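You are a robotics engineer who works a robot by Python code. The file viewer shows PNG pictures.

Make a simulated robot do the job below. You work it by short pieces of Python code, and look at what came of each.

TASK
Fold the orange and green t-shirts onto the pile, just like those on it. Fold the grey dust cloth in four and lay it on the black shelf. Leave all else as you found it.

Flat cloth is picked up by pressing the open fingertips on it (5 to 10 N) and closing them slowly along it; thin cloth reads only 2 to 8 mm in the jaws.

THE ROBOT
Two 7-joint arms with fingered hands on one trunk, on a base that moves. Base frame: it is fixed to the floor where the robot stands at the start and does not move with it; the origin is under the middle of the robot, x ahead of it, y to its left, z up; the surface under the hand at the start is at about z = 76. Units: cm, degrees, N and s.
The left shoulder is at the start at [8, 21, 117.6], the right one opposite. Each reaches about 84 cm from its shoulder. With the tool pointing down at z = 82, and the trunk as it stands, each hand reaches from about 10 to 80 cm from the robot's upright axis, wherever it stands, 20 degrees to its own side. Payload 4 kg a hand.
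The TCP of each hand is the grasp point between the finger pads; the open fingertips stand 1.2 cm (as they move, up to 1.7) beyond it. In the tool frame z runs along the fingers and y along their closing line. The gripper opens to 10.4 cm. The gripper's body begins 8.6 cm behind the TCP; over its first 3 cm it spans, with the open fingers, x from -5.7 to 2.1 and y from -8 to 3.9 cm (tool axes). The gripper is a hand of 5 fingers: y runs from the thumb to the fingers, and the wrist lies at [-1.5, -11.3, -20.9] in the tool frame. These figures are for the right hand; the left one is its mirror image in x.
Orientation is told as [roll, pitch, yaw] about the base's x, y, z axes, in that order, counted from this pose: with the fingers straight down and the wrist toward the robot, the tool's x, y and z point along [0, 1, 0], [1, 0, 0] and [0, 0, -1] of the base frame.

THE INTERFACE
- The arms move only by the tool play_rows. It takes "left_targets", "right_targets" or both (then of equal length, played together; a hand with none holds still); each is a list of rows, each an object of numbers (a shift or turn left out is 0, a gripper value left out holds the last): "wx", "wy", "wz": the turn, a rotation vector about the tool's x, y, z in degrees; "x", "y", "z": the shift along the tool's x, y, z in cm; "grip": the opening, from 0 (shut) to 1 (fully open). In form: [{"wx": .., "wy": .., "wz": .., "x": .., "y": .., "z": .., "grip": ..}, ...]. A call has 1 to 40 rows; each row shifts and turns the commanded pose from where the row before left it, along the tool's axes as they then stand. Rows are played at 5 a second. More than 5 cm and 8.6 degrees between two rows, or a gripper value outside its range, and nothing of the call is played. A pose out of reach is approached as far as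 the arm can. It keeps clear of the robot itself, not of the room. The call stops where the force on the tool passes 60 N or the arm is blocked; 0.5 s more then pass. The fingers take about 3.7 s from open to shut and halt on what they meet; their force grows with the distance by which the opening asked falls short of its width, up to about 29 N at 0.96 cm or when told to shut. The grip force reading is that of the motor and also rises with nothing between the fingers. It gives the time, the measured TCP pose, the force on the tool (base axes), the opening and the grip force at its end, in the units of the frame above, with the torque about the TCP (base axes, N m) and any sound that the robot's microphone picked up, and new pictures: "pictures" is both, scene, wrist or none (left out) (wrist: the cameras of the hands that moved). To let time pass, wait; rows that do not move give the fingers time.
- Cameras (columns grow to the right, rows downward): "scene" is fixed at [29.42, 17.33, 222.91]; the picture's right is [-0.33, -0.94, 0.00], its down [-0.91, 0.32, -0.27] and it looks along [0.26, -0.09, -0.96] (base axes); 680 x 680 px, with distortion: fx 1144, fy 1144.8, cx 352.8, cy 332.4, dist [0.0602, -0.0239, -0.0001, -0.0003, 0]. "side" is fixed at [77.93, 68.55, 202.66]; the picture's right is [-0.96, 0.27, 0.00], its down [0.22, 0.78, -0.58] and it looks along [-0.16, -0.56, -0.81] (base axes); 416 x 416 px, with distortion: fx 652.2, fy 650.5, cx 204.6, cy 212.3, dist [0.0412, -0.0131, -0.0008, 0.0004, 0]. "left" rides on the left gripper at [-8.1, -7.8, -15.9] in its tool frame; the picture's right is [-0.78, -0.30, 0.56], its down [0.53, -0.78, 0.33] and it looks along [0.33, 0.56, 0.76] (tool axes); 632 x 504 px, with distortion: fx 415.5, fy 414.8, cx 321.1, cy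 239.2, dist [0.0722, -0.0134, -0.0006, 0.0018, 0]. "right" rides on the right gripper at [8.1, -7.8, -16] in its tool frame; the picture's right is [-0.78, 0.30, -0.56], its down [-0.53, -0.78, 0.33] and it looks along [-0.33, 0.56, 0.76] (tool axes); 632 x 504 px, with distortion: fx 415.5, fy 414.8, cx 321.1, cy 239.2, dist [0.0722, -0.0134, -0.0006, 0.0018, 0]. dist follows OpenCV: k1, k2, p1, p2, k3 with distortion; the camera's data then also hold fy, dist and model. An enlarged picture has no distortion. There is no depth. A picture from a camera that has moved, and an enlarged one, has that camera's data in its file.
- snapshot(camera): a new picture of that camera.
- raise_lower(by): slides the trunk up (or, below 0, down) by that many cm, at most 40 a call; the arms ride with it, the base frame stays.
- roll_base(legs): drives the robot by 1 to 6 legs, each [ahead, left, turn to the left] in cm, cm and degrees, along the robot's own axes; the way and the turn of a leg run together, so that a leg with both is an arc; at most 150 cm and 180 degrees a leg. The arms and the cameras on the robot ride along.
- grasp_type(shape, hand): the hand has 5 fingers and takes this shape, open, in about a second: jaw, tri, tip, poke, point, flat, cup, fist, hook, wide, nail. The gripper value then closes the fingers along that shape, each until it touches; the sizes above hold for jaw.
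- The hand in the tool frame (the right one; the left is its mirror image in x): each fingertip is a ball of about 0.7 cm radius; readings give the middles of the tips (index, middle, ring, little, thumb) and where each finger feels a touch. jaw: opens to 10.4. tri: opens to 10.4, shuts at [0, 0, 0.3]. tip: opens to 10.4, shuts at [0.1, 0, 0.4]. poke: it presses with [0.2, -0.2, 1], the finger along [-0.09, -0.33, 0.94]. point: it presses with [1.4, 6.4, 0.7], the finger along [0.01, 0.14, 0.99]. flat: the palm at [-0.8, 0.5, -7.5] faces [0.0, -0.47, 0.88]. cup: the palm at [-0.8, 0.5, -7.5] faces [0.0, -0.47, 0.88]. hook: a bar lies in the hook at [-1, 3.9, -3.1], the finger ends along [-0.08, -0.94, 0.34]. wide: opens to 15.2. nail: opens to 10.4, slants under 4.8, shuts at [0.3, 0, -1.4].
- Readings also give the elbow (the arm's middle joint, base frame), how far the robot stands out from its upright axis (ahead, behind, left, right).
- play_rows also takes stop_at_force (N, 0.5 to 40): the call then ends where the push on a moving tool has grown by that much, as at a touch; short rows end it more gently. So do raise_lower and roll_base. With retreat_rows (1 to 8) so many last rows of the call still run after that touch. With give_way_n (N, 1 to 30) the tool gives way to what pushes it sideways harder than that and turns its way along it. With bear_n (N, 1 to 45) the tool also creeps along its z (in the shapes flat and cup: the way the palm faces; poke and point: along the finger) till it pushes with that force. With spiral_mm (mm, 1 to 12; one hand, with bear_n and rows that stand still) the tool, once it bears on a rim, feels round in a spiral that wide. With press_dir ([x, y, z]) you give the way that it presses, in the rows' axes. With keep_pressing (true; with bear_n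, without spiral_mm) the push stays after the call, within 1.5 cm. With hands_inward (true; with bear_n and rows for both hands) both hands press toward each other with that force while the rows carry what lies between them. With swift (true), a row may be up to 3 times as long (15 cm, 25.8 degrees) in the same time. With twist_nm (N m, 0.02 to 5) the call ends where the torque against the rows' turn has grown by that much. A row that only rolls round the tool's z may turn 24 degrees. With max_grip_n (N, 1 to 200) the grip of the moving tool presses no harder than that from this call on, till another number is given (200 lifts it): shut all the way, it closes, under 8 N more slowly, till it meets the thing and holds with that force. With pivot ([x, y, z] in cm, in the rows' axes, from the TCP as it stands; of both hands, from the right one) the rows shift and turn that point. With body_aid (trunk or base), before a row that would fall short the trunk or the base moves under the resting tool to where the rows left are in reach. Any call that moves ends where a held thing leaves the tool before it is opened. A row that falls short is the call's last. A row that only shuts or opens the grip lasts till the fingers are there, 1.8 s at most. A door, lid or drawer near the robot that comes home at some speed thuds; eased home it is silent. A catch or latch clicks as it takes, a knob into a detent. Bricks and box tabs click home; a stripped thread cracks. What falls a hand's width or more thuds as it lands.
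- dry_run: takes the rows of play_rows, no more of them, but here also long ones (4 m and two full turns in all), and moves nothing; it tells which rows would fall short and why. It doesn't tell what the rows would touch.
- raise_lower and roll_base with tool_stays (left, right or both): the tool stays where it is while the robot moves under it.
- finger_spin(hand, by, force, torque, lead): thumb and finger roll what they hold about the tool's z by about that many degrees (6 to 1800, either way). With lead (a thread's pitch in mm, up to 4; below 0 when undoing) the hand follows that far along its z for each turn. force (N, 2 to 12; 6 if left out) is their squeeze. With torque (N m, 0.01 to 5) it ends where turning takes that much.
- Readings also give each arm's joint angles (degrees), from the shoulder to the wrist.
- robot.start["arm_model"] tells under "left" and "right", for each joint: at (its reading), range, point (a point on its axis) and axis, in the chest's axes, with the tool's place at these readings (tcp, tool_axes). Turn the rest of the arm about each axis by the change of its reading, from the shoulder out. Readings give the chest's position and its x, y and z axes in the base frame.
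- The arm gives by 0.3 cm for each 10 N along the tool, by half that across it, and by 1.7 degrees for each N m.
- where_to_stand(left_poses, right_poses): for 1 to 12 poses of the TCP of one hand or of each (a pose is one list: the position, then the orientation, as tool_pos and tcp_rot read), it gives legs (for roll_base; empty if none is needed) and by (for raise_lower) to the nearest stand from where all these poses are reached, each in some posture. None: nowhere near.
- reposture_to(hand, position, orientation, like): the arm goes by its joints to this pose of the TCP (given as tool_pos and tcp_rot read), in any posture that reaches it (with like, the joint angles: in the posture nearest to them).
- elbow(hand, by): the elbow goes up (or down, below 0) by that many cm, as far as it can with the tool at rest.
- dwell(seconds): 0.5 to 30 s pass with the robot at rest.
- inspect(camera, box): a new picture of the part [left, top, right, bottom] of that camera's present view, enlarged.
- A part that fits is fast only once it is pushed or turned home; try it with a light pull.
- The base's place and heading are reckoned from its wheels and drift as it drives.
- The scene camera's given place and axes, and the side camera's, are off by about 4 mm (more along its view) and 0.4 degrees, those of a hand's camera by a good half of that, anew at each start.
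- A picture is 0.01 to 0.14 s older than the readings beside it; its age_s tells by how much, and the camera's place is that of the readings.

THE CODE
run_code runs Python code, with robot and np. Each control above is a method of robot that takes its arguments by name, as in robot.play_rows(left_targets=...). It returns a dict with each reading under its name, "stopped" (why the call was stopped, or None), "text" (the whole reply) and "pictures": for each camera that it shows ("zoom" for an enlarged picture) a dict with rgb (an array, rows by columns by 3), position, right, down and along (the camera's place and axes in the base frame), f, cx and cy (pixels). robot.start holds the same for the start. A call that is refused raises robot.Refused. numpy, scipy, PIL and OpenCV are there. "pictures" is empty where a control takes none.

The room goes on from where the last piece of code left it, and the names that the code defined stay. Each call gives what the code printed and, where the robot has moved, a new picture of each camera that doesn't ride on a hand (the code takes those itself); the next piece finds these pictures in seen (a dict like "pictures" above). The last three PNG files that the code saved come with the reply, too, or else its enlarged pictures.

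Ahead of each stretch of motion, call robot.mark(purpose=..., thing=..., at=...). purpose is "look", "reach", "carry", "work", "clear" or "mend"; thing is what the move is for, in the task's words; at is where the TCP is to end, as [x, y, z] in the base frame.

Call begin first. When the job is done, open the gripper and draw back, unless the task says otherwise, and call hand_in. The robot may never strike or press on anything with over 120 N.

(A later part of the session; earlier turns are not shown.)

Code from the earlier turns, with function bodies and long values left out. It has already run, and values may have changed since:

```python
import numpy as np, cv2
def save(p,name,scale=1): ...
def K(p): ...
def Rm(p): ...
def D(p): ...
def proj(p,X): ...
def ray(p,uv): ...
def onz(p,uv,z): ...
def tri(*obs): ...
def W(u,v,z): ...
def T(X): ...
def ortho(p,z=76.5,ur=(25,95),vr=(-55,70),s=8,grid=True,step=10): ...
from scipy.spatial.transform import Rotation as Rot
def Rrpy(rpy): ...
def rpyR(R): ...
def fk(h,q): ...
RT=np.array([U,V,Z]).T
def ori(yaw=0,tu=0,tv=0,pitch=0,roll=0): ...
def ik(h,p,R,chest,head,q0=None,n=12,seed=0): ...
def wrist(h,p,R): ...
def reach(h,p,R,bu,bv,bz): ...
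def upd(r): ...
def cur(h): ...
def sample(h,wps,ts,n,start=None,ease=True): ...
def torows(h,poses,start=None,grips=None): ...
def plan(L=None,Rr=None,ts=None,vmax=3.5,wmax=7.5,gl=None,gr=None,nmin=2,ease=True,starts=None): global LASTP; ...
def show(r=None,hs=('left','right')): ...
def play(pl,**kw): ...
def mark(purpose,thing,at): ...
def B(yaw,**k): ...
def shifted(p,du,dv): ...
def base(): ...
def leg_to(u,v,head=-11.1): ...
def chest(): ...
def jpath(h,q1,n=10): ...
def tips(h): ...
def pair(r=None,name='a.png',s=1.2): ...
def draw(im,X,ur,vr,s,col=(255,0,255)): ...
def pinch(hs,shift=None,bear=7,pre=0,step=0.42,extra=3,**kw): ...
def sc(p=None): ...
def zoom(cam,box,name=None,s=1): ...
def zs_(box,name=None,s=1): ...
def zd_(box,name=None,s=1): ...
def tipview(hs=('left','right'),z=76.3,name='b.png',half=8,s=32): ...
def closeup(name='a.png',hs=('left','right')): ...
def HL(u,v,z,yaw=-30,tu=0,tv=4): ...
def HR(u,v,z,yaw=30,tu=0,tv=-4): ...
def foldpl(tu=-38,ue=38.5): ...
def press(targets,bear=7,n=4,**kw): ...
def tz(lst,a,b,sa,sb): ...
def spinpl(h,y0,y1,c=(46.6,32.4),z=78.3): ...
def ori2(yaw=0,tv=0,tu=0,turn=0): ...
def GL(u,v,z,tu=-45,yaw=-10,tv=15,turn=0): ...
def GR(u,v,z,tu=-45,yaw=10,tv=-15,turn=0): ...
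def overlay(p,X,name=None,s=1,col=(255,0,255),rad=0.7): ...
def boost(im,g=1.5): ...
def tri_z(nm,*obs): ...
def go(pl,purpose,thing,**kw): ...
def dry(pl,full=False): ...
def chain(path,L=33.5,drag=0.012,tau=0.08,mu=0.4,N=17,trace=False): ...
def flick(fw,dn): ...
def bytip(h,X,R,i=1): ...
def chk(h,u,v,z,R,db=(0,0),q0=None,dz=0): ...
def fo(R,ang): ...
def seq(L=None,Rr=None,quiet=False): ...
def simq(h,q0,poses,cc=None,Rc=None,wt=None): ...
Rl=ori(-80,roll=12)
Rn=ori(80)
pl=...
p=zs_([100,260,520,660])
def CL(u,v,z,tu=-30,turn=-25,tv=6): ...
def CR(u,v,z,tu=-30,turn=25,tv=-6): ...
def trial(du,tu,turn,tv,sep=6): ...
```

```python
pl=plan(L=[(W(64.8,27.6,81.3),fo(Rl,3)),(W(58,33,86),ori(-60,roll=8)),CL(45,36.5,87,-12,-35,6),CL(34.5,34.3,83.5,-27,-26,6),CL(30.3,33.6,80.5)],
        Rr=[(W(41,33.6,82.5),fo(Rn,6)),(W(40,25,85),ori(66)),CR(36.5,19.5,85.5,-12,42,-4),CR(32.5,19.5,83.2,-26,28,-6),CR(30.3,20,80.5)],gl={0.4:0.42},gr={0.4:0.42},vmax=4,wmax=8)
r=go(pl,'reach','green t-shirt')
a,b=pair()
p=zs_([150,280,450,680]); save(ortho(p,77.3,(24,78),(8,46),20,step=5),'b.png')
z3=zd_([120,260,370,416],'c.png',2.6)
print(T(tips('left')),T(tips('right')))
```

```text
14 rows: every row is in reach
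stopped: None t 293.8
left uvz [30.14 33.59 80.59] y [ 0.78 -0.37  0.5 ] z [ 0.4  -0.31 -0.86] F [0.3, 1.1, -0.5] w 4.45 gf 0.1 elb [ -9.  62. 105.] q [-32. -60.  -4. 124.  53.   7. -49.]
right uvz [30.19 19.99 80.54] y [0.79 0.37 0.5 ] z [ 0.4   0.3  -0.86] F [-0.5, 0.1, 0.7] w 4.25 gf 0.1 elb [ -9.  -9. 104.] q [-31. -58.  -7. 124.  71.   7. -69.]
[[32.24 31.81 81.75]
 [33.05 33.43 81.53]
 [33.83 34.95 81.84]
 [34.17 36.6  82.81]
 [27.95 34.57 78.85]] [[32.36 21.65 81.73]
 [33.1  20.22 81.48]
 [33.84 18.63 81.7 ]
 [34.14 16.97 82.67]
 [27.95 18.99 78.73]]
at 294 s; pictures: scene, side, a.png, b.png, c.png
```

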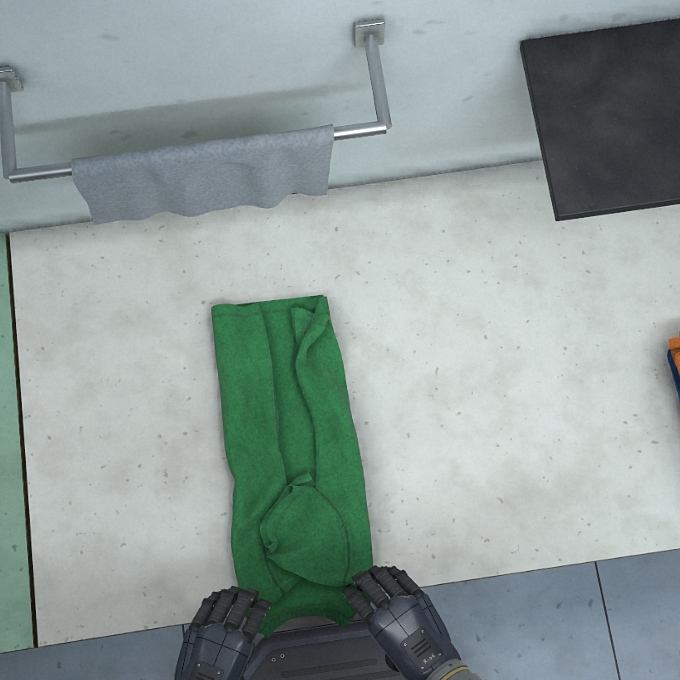

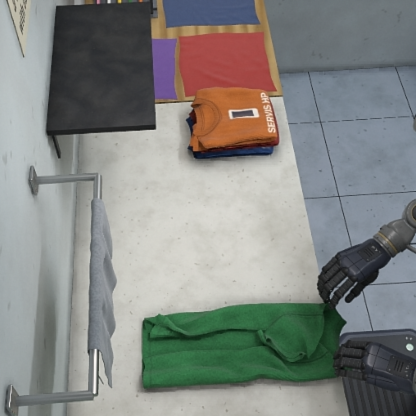

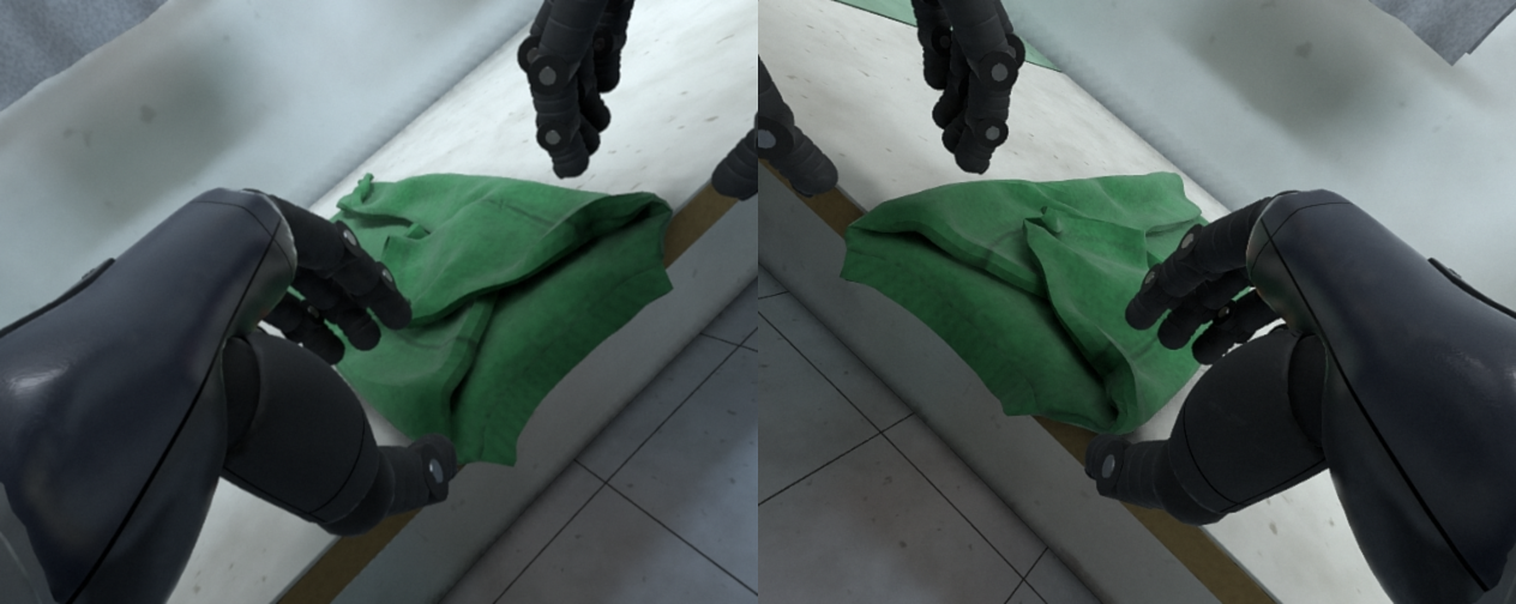

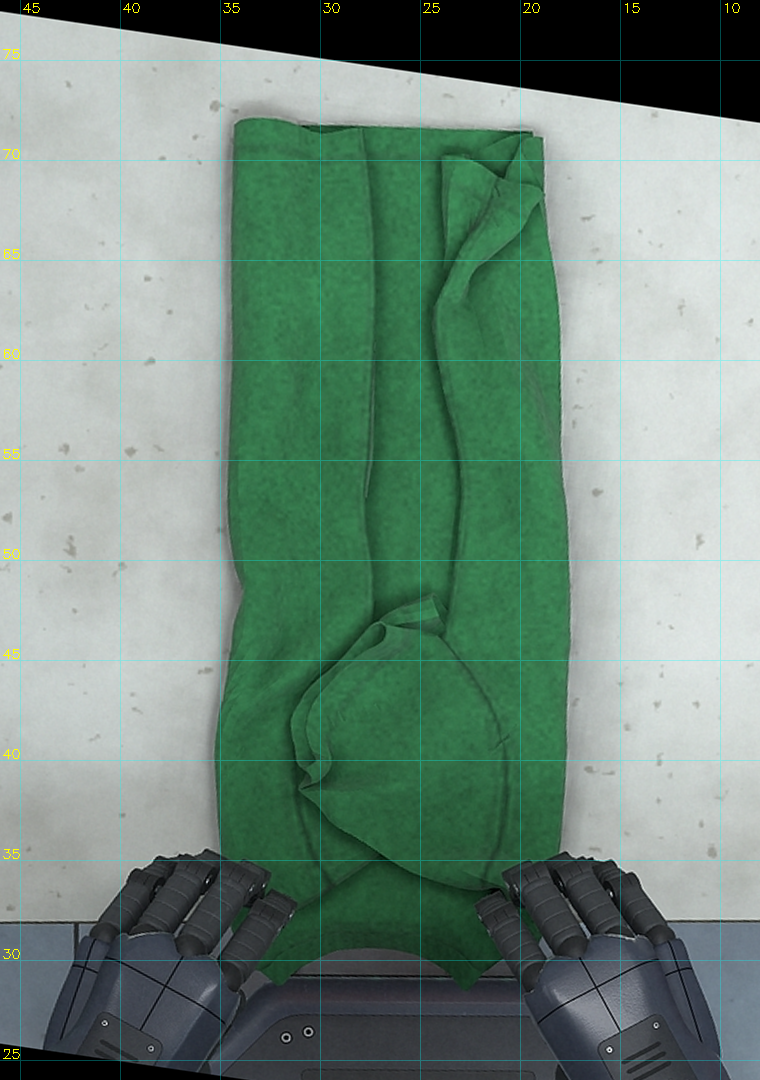

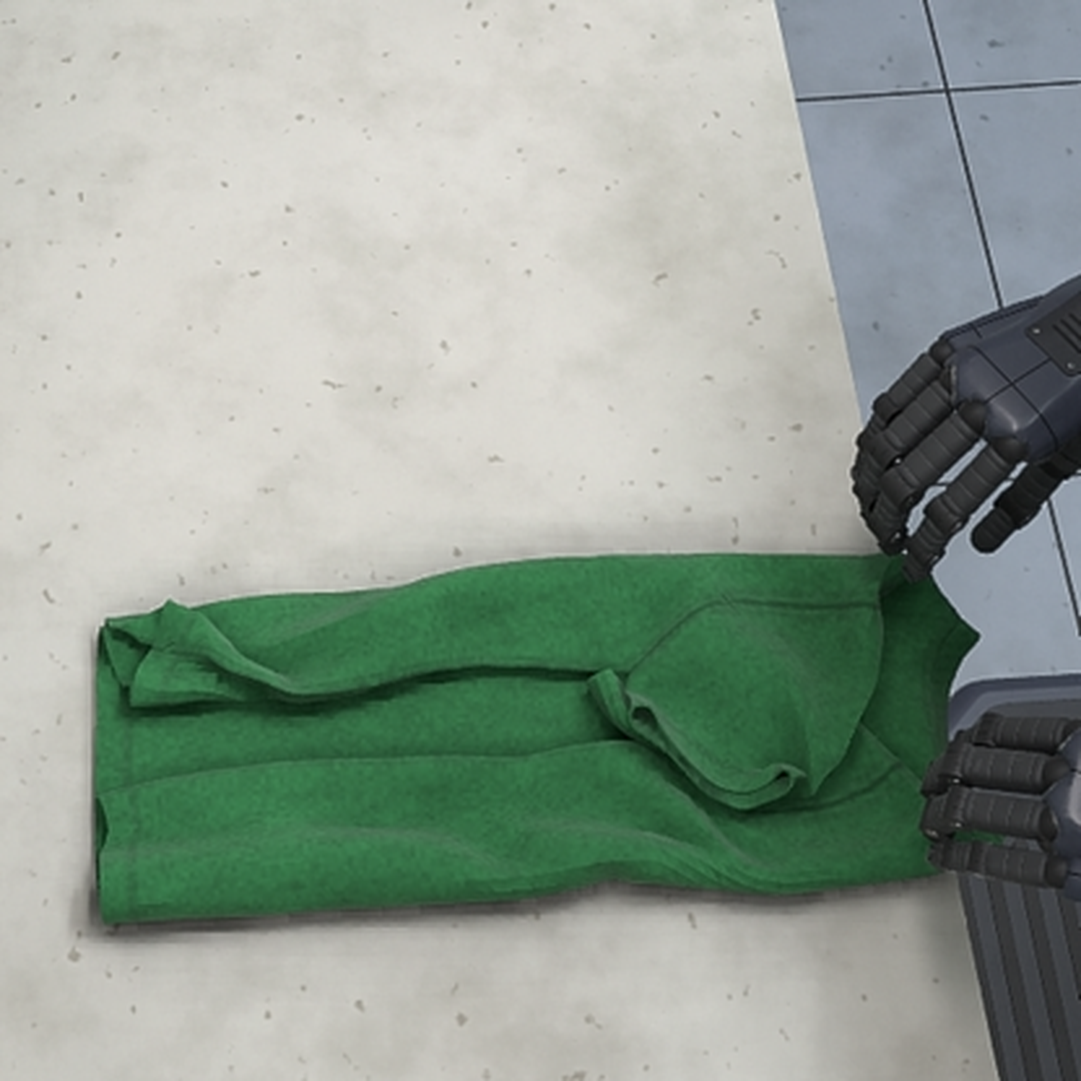

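```python
za=zoom('left',[300,120,620,420]); zb=zoom('right',[12,120,332,420])
save(np.hstack([za['rgb'],zb['rgb']]),'a.png',1.4)
tz([('Lcollar',(514,465),(82,275)),('Rcollar',(672,290),(246,413)),('Rloop',(670,208),(360,425))],a,b,1.2,1.2)
```

```text
Lcollar [28.43 32.23 75.32] [0.36, 0.36]
Rcollar [28.07 22.88 76.46] [0.35, 0.35]
Rloop [30.51 19.31 77.66] [0.49, 0.49]
at 294 s; pictures: a.png
```

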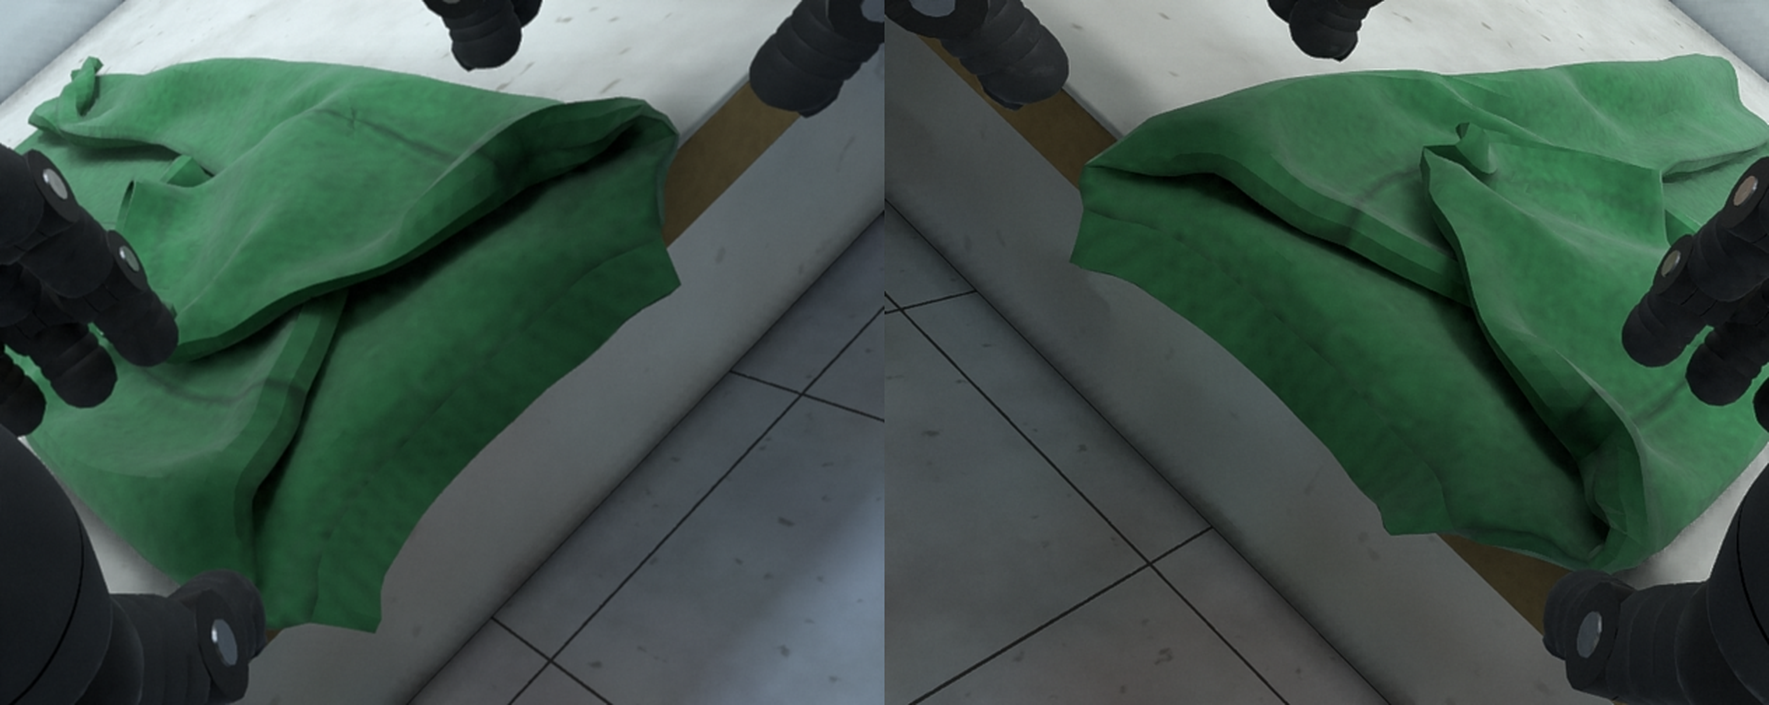

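```python
def thumbpose(h,X,R,w):
    # TCP pose that puts the thumb tip's middle at X (uvz) for opening w
    return (W(*X)-R@np.array([0,-(w/2+0.8),0.25]),R)
def tipsat(h,P,w):
    X,R=P; s=1 if h=='right' else -1
    return T(np.array([X+R@np.array(t) for t in ([0.6*s,w/2+0.7,0.4],[-1.1*s,w/2+0.7,0.4],[0,-w/2-0.8,0.25])]))
for tu,turn in [(-40,22),(-45,22),(-50,22),(-45,30),(-50,30)]:
    RL_=ori2(0,6,tu,-turn); RR_=ori2(0,-6,tu,turn)
    Ls=[thumbpose('left',(27.8,34.6,75.0),RL_,4.4),thumbpose('left',(30.9,33.2,74.9),RL_,4.4),thumbpose('left',(32.1,32.9,76.9),RL_,0.3)]
    Rs=[thumbpose('right',(27.8,19.2,75.0),RR_,4.4),thumbpose('right',(30.9,20.4,74.9),RR_,4.4),thumbpose('right',(32.1,20.6,76.9),RR_,0.3)]
    print(tu,turn,end=' '); seq(Ls,Rs); print(tipsat('left',Ls[1],4.4).round(1).tolist(),tipsat('left',Ls[2],0.3).round(1).tolist(),T(Ls[1][0]),T(Ls[2][0]))
```

```text
-40 22 every row is in reach
[[34.9, 30.9, 78.6], [35.7, 32.4, 78.5], [30.9, 33.2, 74.9]] [[33.2, 31.8, 78.0], [33.9, 33.3, 77.9], [32.1, 32.9, 76.9]] [32.89 32.42 77.02] [32.64 32.71 77.7 ]
-45 22 every row is in reach
[[34.6, 31.0, 79.0], [35.3, 32.6, 78.9], [30.9, 33.2, 74.9]] [[33.1, 31.8, 78.1], [33.9, 33.4, 78.0], [32.1, 32.9, 76.9]] [32.71 32.5  77.2 ] [32.57 32.74 77.75]
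-50 22 every row is in reach
[[34.2, 31.2, 79.4], [35.0, 32.7, 79.2], [30.9, 33.2, 74.9]] [[33.0, 31.9, 78.2], [33.8, 33.4, 78.1], [32.1, 32.9, 76.9]] [32.52 32.57 77.36] [32.5  32.77 77.79]
-45 30 every row is in reach
[[34.3, 30.6, 79.0], [35.2, 32.0, 78.9], [30.9, 33.2, 74.9]] [[32.9, 31.7, 78.1], [33.9, 33.1, 78.0], [32.1, 32.9, 76.9]] [32.6  32.25 77.2 ] [32.54 32.67 77.75]
-50 30 every row is in reach
[[33.9, 30.7, 79.4], [34.9, 32.1, 79.2], [30.9, 33.2, 74.9]] [[32.9, 31.8, 78.2], [33.8, 33.2, 78.1], [32.1, 32.9, 76.9]] [32.42 32.35 77.36] [32.48 32.71 77.79]
at 294 s; pictures: scene, side
```

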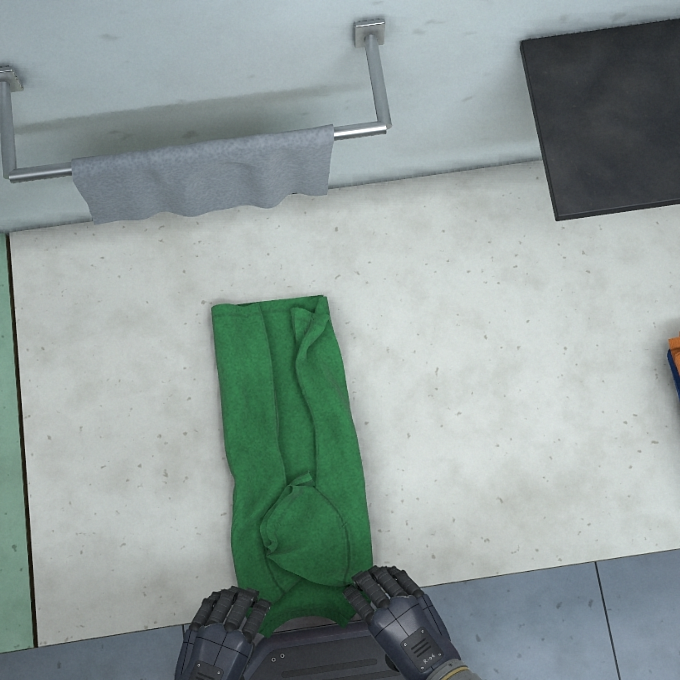

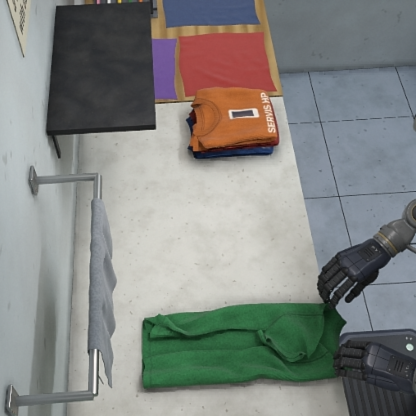

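```python
RL_=ori2(0,6,-48,-22); RR_=ori2(0,-6,-48,22)
pl=plan(L=[thumbpose('left',(27.9,35.0,76.2),ori2(0,6,-40,-23),4.6),thumbpose('left',(29.0,34.5,74.6),RL_,4.8),thumbpose('left',(30.8,33.2,74.6),RL_,4.8)],
        Rr=[thumbpose('right',(27.9,18.8,76.4),ori2(0,-6,-40,23),4.6),thumbpose('right',(29.0,19.3,74.9),RR_,4.8),thumbpose('right',(30.8,20.4,74.8),RR_,4.8)],gl={0:0.47},gr={0:0.47},vmax=1.4,wmax=5)
r=go(pl,'reach','green t-shirt')
closeup(); pair(name='b.png')
print(T(tips('left')),T(tips('right')))
```

```text
7 rows: every row is in reach
stopped: None t 296.4
left uvz [32.71 32.53 77.11] y [ 0.62 -0.25  0.74] z [ 0.65 -0.37 -0.67] F [1.6, 0.9, -1.1] w 4.91 gf 0.0 elb [-1. 66. 99.] q [-51. -48.  -6. 101.  44.  43. -33.]
right uvz [32.75 21.11 77.32] y [0.62 0.25 0.75] z [ 0.65  0.38 -0.66] F [2.2, -0.8, 0.0] w 4.64 gf 0.0 elb [  2. -14.  98.] q [-58. -46.  -6. 101.  54.  47. -41.]
[[34.62 31.14 79.31]
 [35.45 32.59 79.08]
 [35.9  34.25 79.29]
 [35.94 36.07 80.09]
 [30.88 33.16 74.49]] [[34.62 22.51 79.37]
 [35.42 21.03 79.19]
 [35.93 19.37 79.51]
 [35.97 17.71 80.36]
 [31.   20.42 74.76]]
at 296 s; pictures: scene, side, a.png, b.png
```

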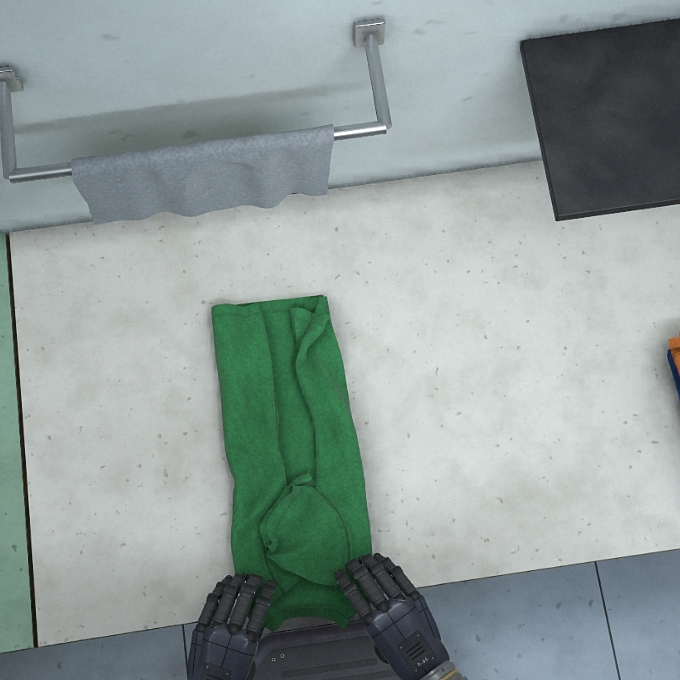

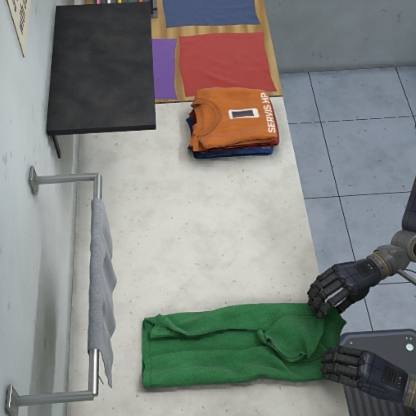

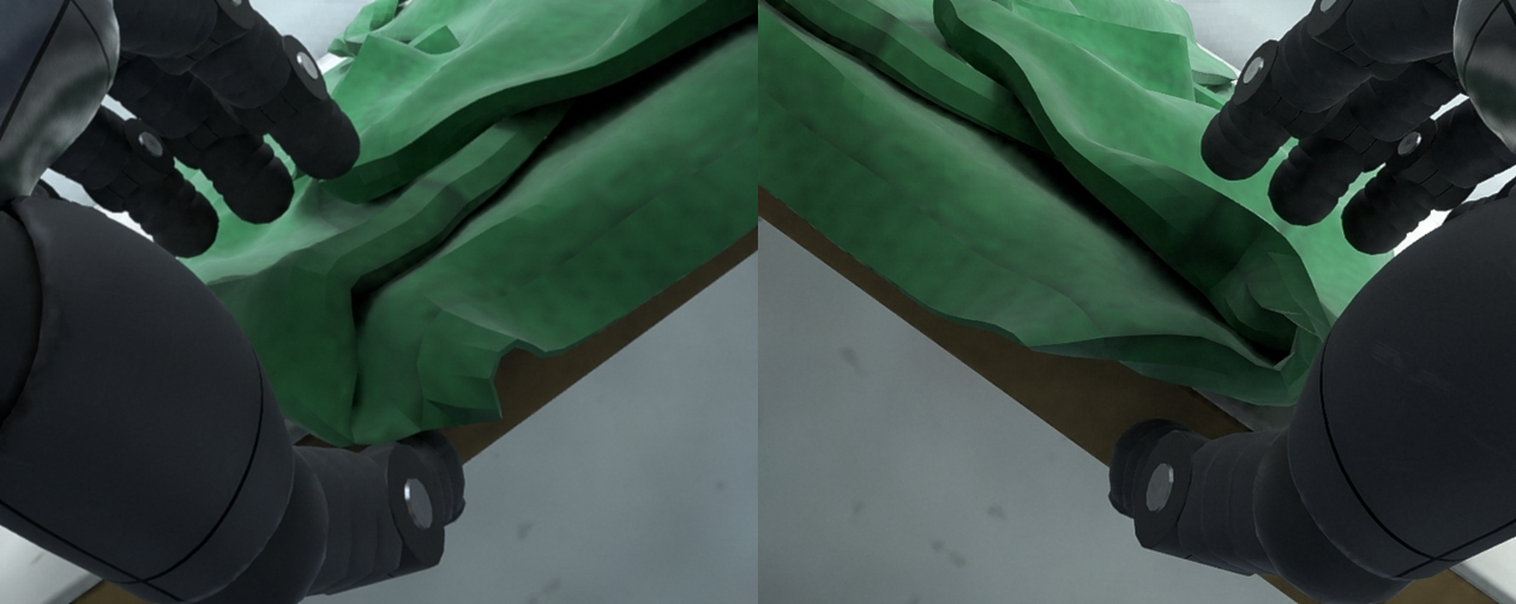

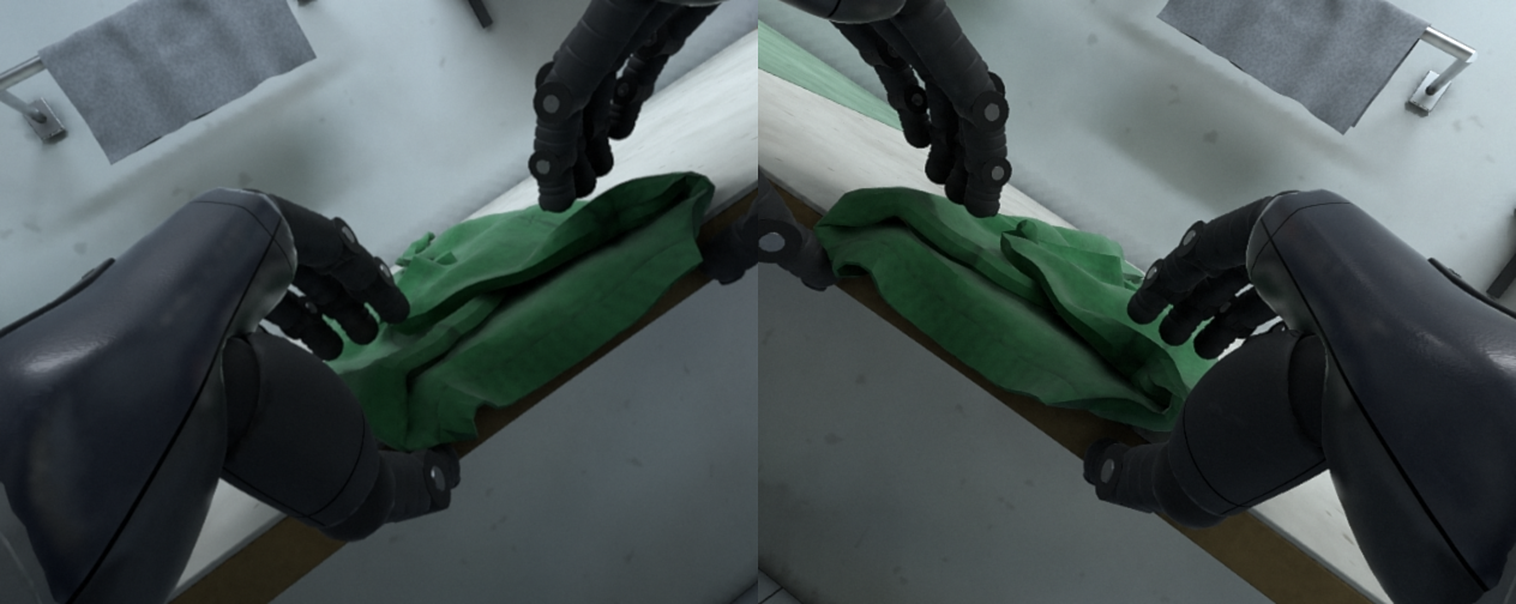

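```python
N=12
tt=np.arange(1,N+1)/N
uu=np.interp(tt,[0,0.35,0.55,0.75,1],[30.85,30.9,31.15,31.7,32.3]); zz=np.interp(tt,[0,0.35,0.55,0.75,1],[74.7,75.9,76.55,76.95,77.0])
ww=np.clip(4.8*(1-tt*1.05),0,9)
PL=[thumbpose('left',(u,33.15-0.35*t,z),RL_,max(w,0.4)) for u,z,w,t in zip(uu,zz,ww,tt)]
PR=[thumbpose('right',(u,20.45+0.2*t,z),RR_,max(w,0.4)) for u,z,w,t in zip(uu,zz,ww,tt)]
g={i:float(w/10.4) for i,w in enumerate(ww)}
pl={'left_targets':torows('left',PL,None,g)+[{},{}],'right_targets':torows('right',PR,None,g)+[{},{}]}
LASTP={'left':PL,'right':PR}
r=go(pl,'reach','green t-shirt',max_grip_n=13)
closeup(); pair(name='b.png')
print(T(tips('left')),T(tips('right')))
```

```text
14 rows: every row is in reach
stopped: None t 300.2
left uvz [32.78 32.62 77.88] y [ 0.62 -0.25  0.74] z [ 0.65 -0.37 -0.67] F [0.8, 0.9, -2.0] w 0.76 gf 5.8 elb [-1. 66. 99.] q [-50. -49.  -6. 102.  44.  42. -34.]
right uvz [32.65 20.84 77.91] y [0.62 0.25 0.75] z [ 0.65  0.38 -0.66] F [2.3, -0.6, 0.1] w 0.63 gf 12.7 elb [  2. -15.  98.] q [-58. -47.  -6. 102.  53.  46. -41.]
[[33.36 31.71 78.45]
 [34.06 33.18 78.22]
 [34.38 34.97 78.1 ]
 [34.38 36.69 78.99]
 [32.38 32.62 77.34]] [[33.22 21.74 78.42]
 [33.9  20.23 78.29]
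 [34.3  18.52 78.08]
 [34.26 16.73 78.91]
 [32.39 20.87 77.5 ]]
at 300 s; pictures: scene, side, a.png, b.png
```

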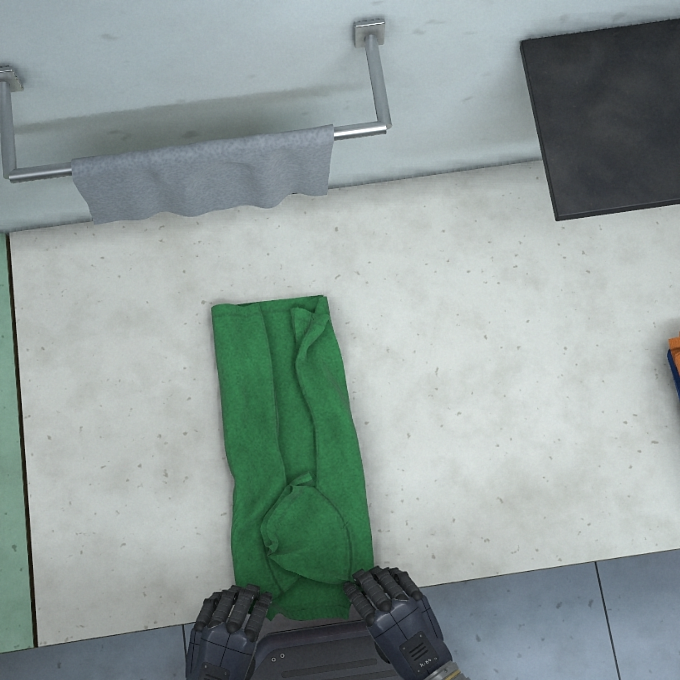

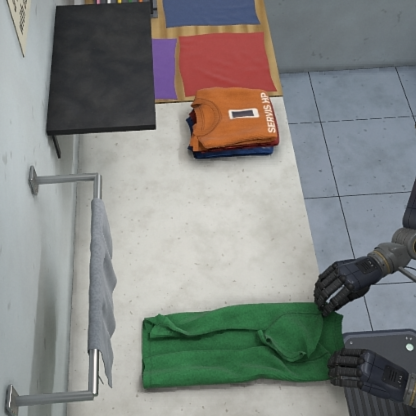

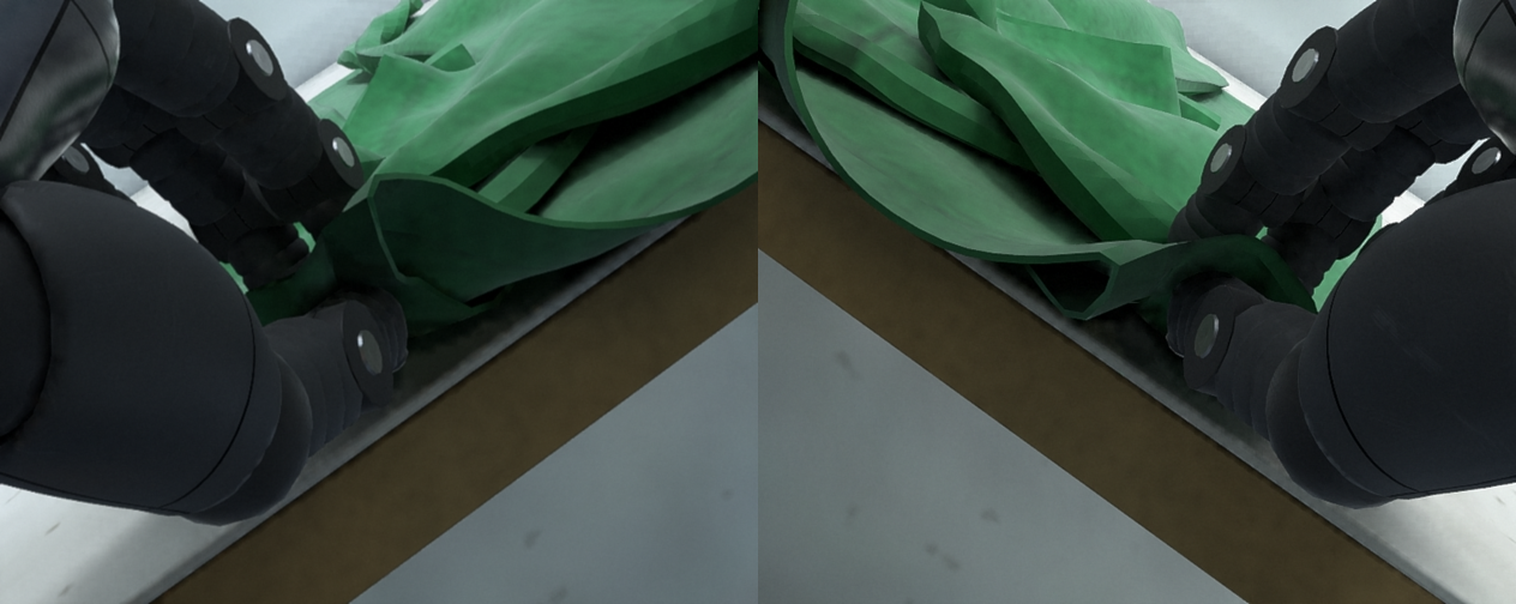

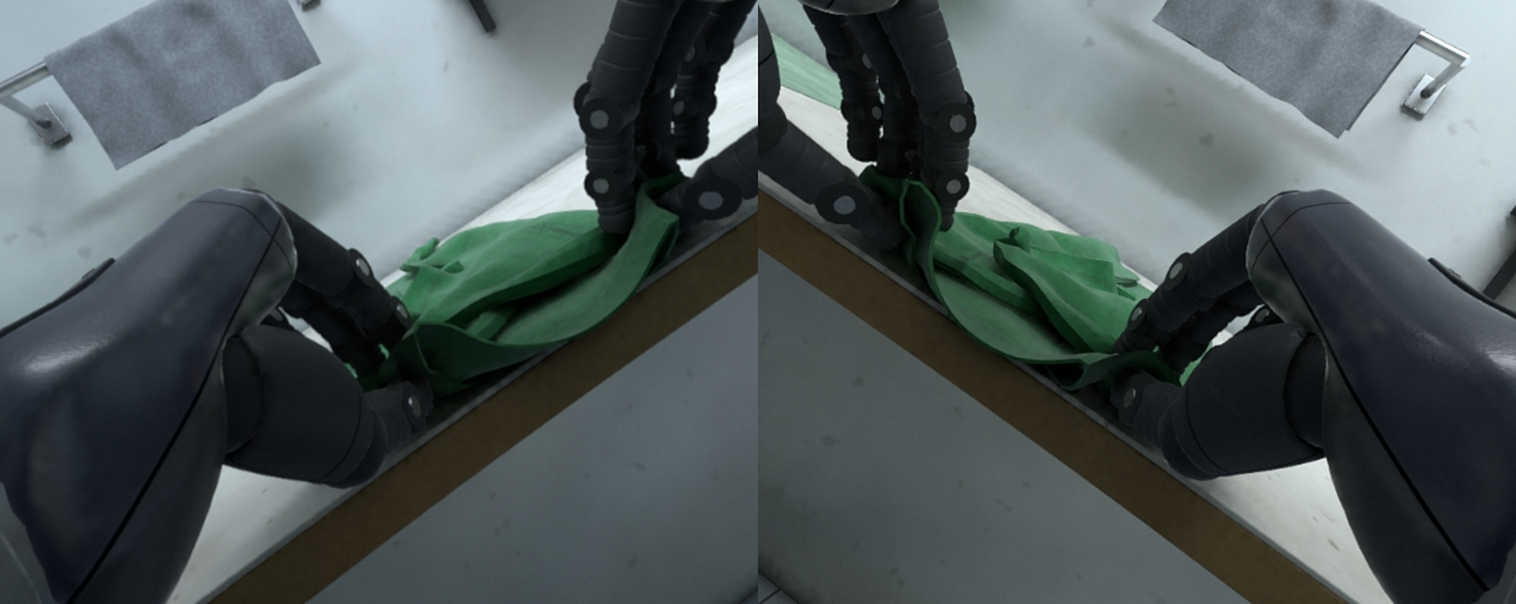

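```python
def fv(R,ang): return RT@Rot.from_euler('y',ang,degrees=True).as_matrix()@RT.T@R
def both(path,vl,vr,Ra,Rb):
    return dict(L=[(W(u,vl,z),fv(Ra,t)) for u,z,t in path],Rr=[(W(u,vr,z),fv(Rb,t)) for u,z,t in path])
full=[(35,84,12),(42,89.5,28),(52,91,44),(61.5,88,58),(67.3,82.5,67)]
d=both(full,32.7,20.75,RL_,RR_); seq(d['L'],d['Rr'])
pl=plan(**both(full[:3]+[(56,90.3,50)],32.7,20.75,RL_,RR_),vmax=2.6,wmax=6)
r=go(pl,'work','green t-shirt')
pair()
p=zs_([150,280,450,680]); save(ortho(p,77.3,(24,78),(8,46),20,step=5),'b.png')
z3=zd_([120,260,370,416],'c.png',2.6)
```

```text
every row is in reach
15 rows: every row is in reach
stopped: None t 304.3
left uvz [56.04 32.54 90.27] y [ 0.97 -0.26  0.  ] z [-0.1  -0.37 -0.93] F [0.1, -0.3, -1.8] w 0.59 gf 5.3 elb [25. 50. 90.] q [ 12.  26. -21. 102.  30. -87.  12.]
right uvz [56.11 20.73 90.24] y [ 0.97  0.25 -0.  ] z [-0.1   0.37 -0.92] F [-1.2, 0.0, 0.8] w 0.43 gf 13.3 elb [25.  1. 90.] q [ 17.  28. -30. 102.  31. -85.  16.]
at 305 s; pictures: scene, side, a.png, b.png, c.png
```

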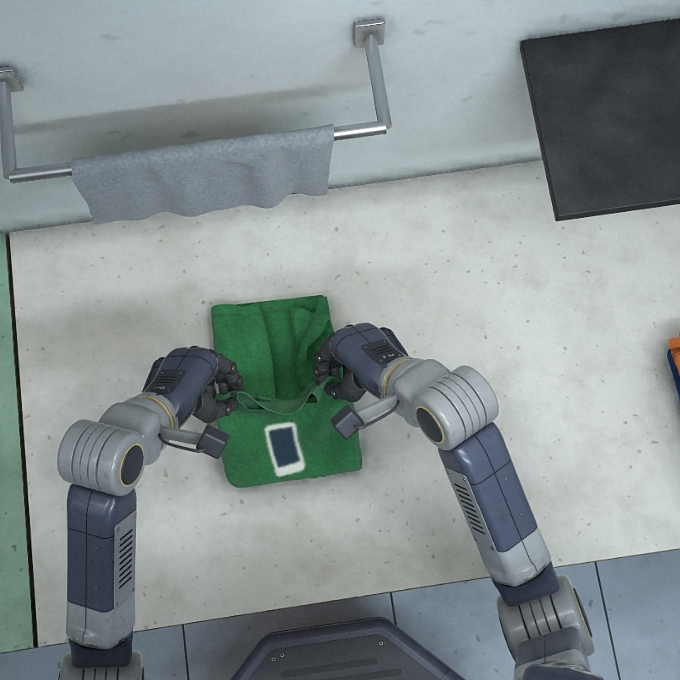

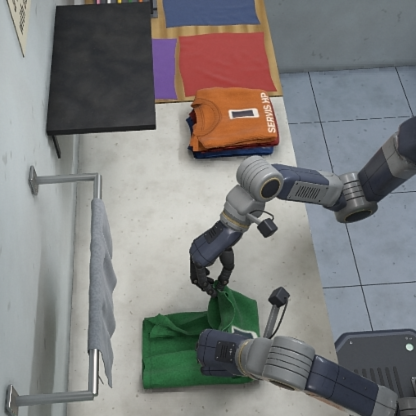

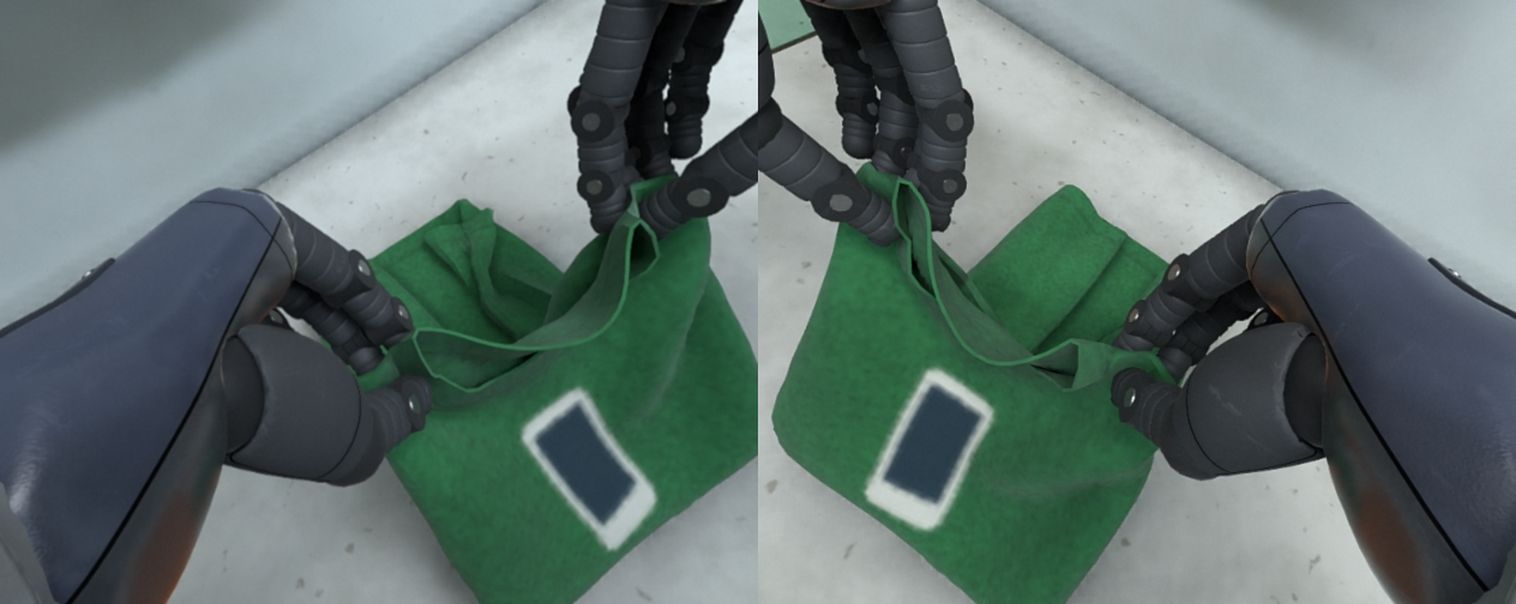

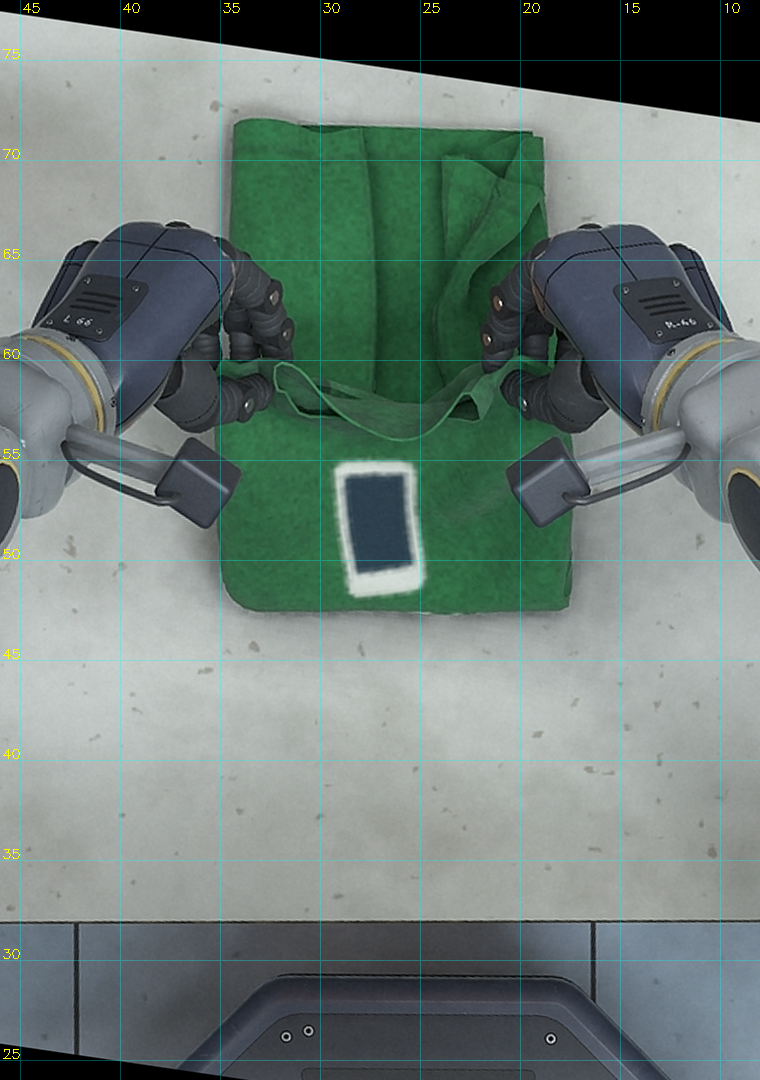

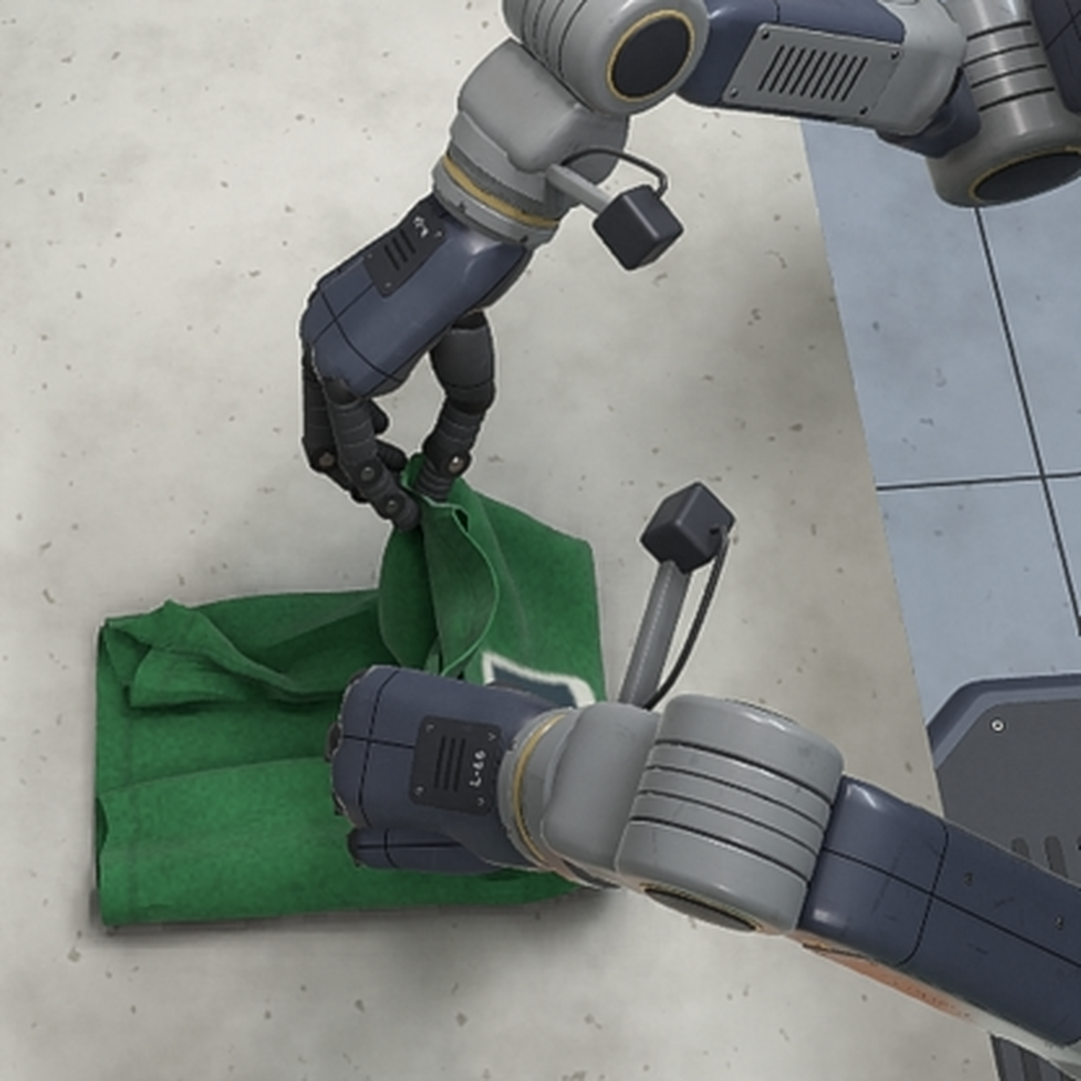

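```python
pl=plan(**both([(62.5,87.3,59),(66.8,83.6,65),(68.5,81.2,67)],32.7,20.75,RL_,RR_),vmax=2.2,wmax=5)
r=go(pl,'work','green t-shirt')
pair()
p=zs_([150,230,450,530]); save(ortho(p,78.5,(44,80),(8,46),24,step=2),'b.png')
z3=zd_([110,280,260,416],'c.png',2.6)
print(T(tips('left')),T(tips('right')))
```

```text
9 rows: every row is in reach
stopped: None t 307.6
left uvz [68.55 32.75 81.16] y [ 0.93 -0.25 -0.28] z [-0.36 -0.38 -0.86] F [-0.7, 0.1, -0.3] w 0.56 gf 6.2 elb [36. 50. 97.] q [  5.  51. -19.  46.  39. -74.   4.]
right uvz [68.55 20.67 81.21] y [ 0.93  0.25 -0.28] z [-0.35  0.38 -0.85] F [-1.7, 0.4, -0.7] w 0.43 gf 13.1 elb [36.  2. 98.] q [  6.  52. -24.  45.  43. -72.   6.]
[[69.3  31.84 80.86]
 [69.33 33.4  80.23]
 [69.31 35.22 79.8 ]
 [70.08 36.97 80.14]
 [67.97 32.69 81.16]] [[69.21 21.65 80.91]
 [69.28 19.98 80.29]
 [69.22 18.27 79.77]
 [69.94 16.54 80.21]
 [68.07 20.71 81.29]]
at 308 s; pictures: scene, side, a.png, b.png, c.png
```

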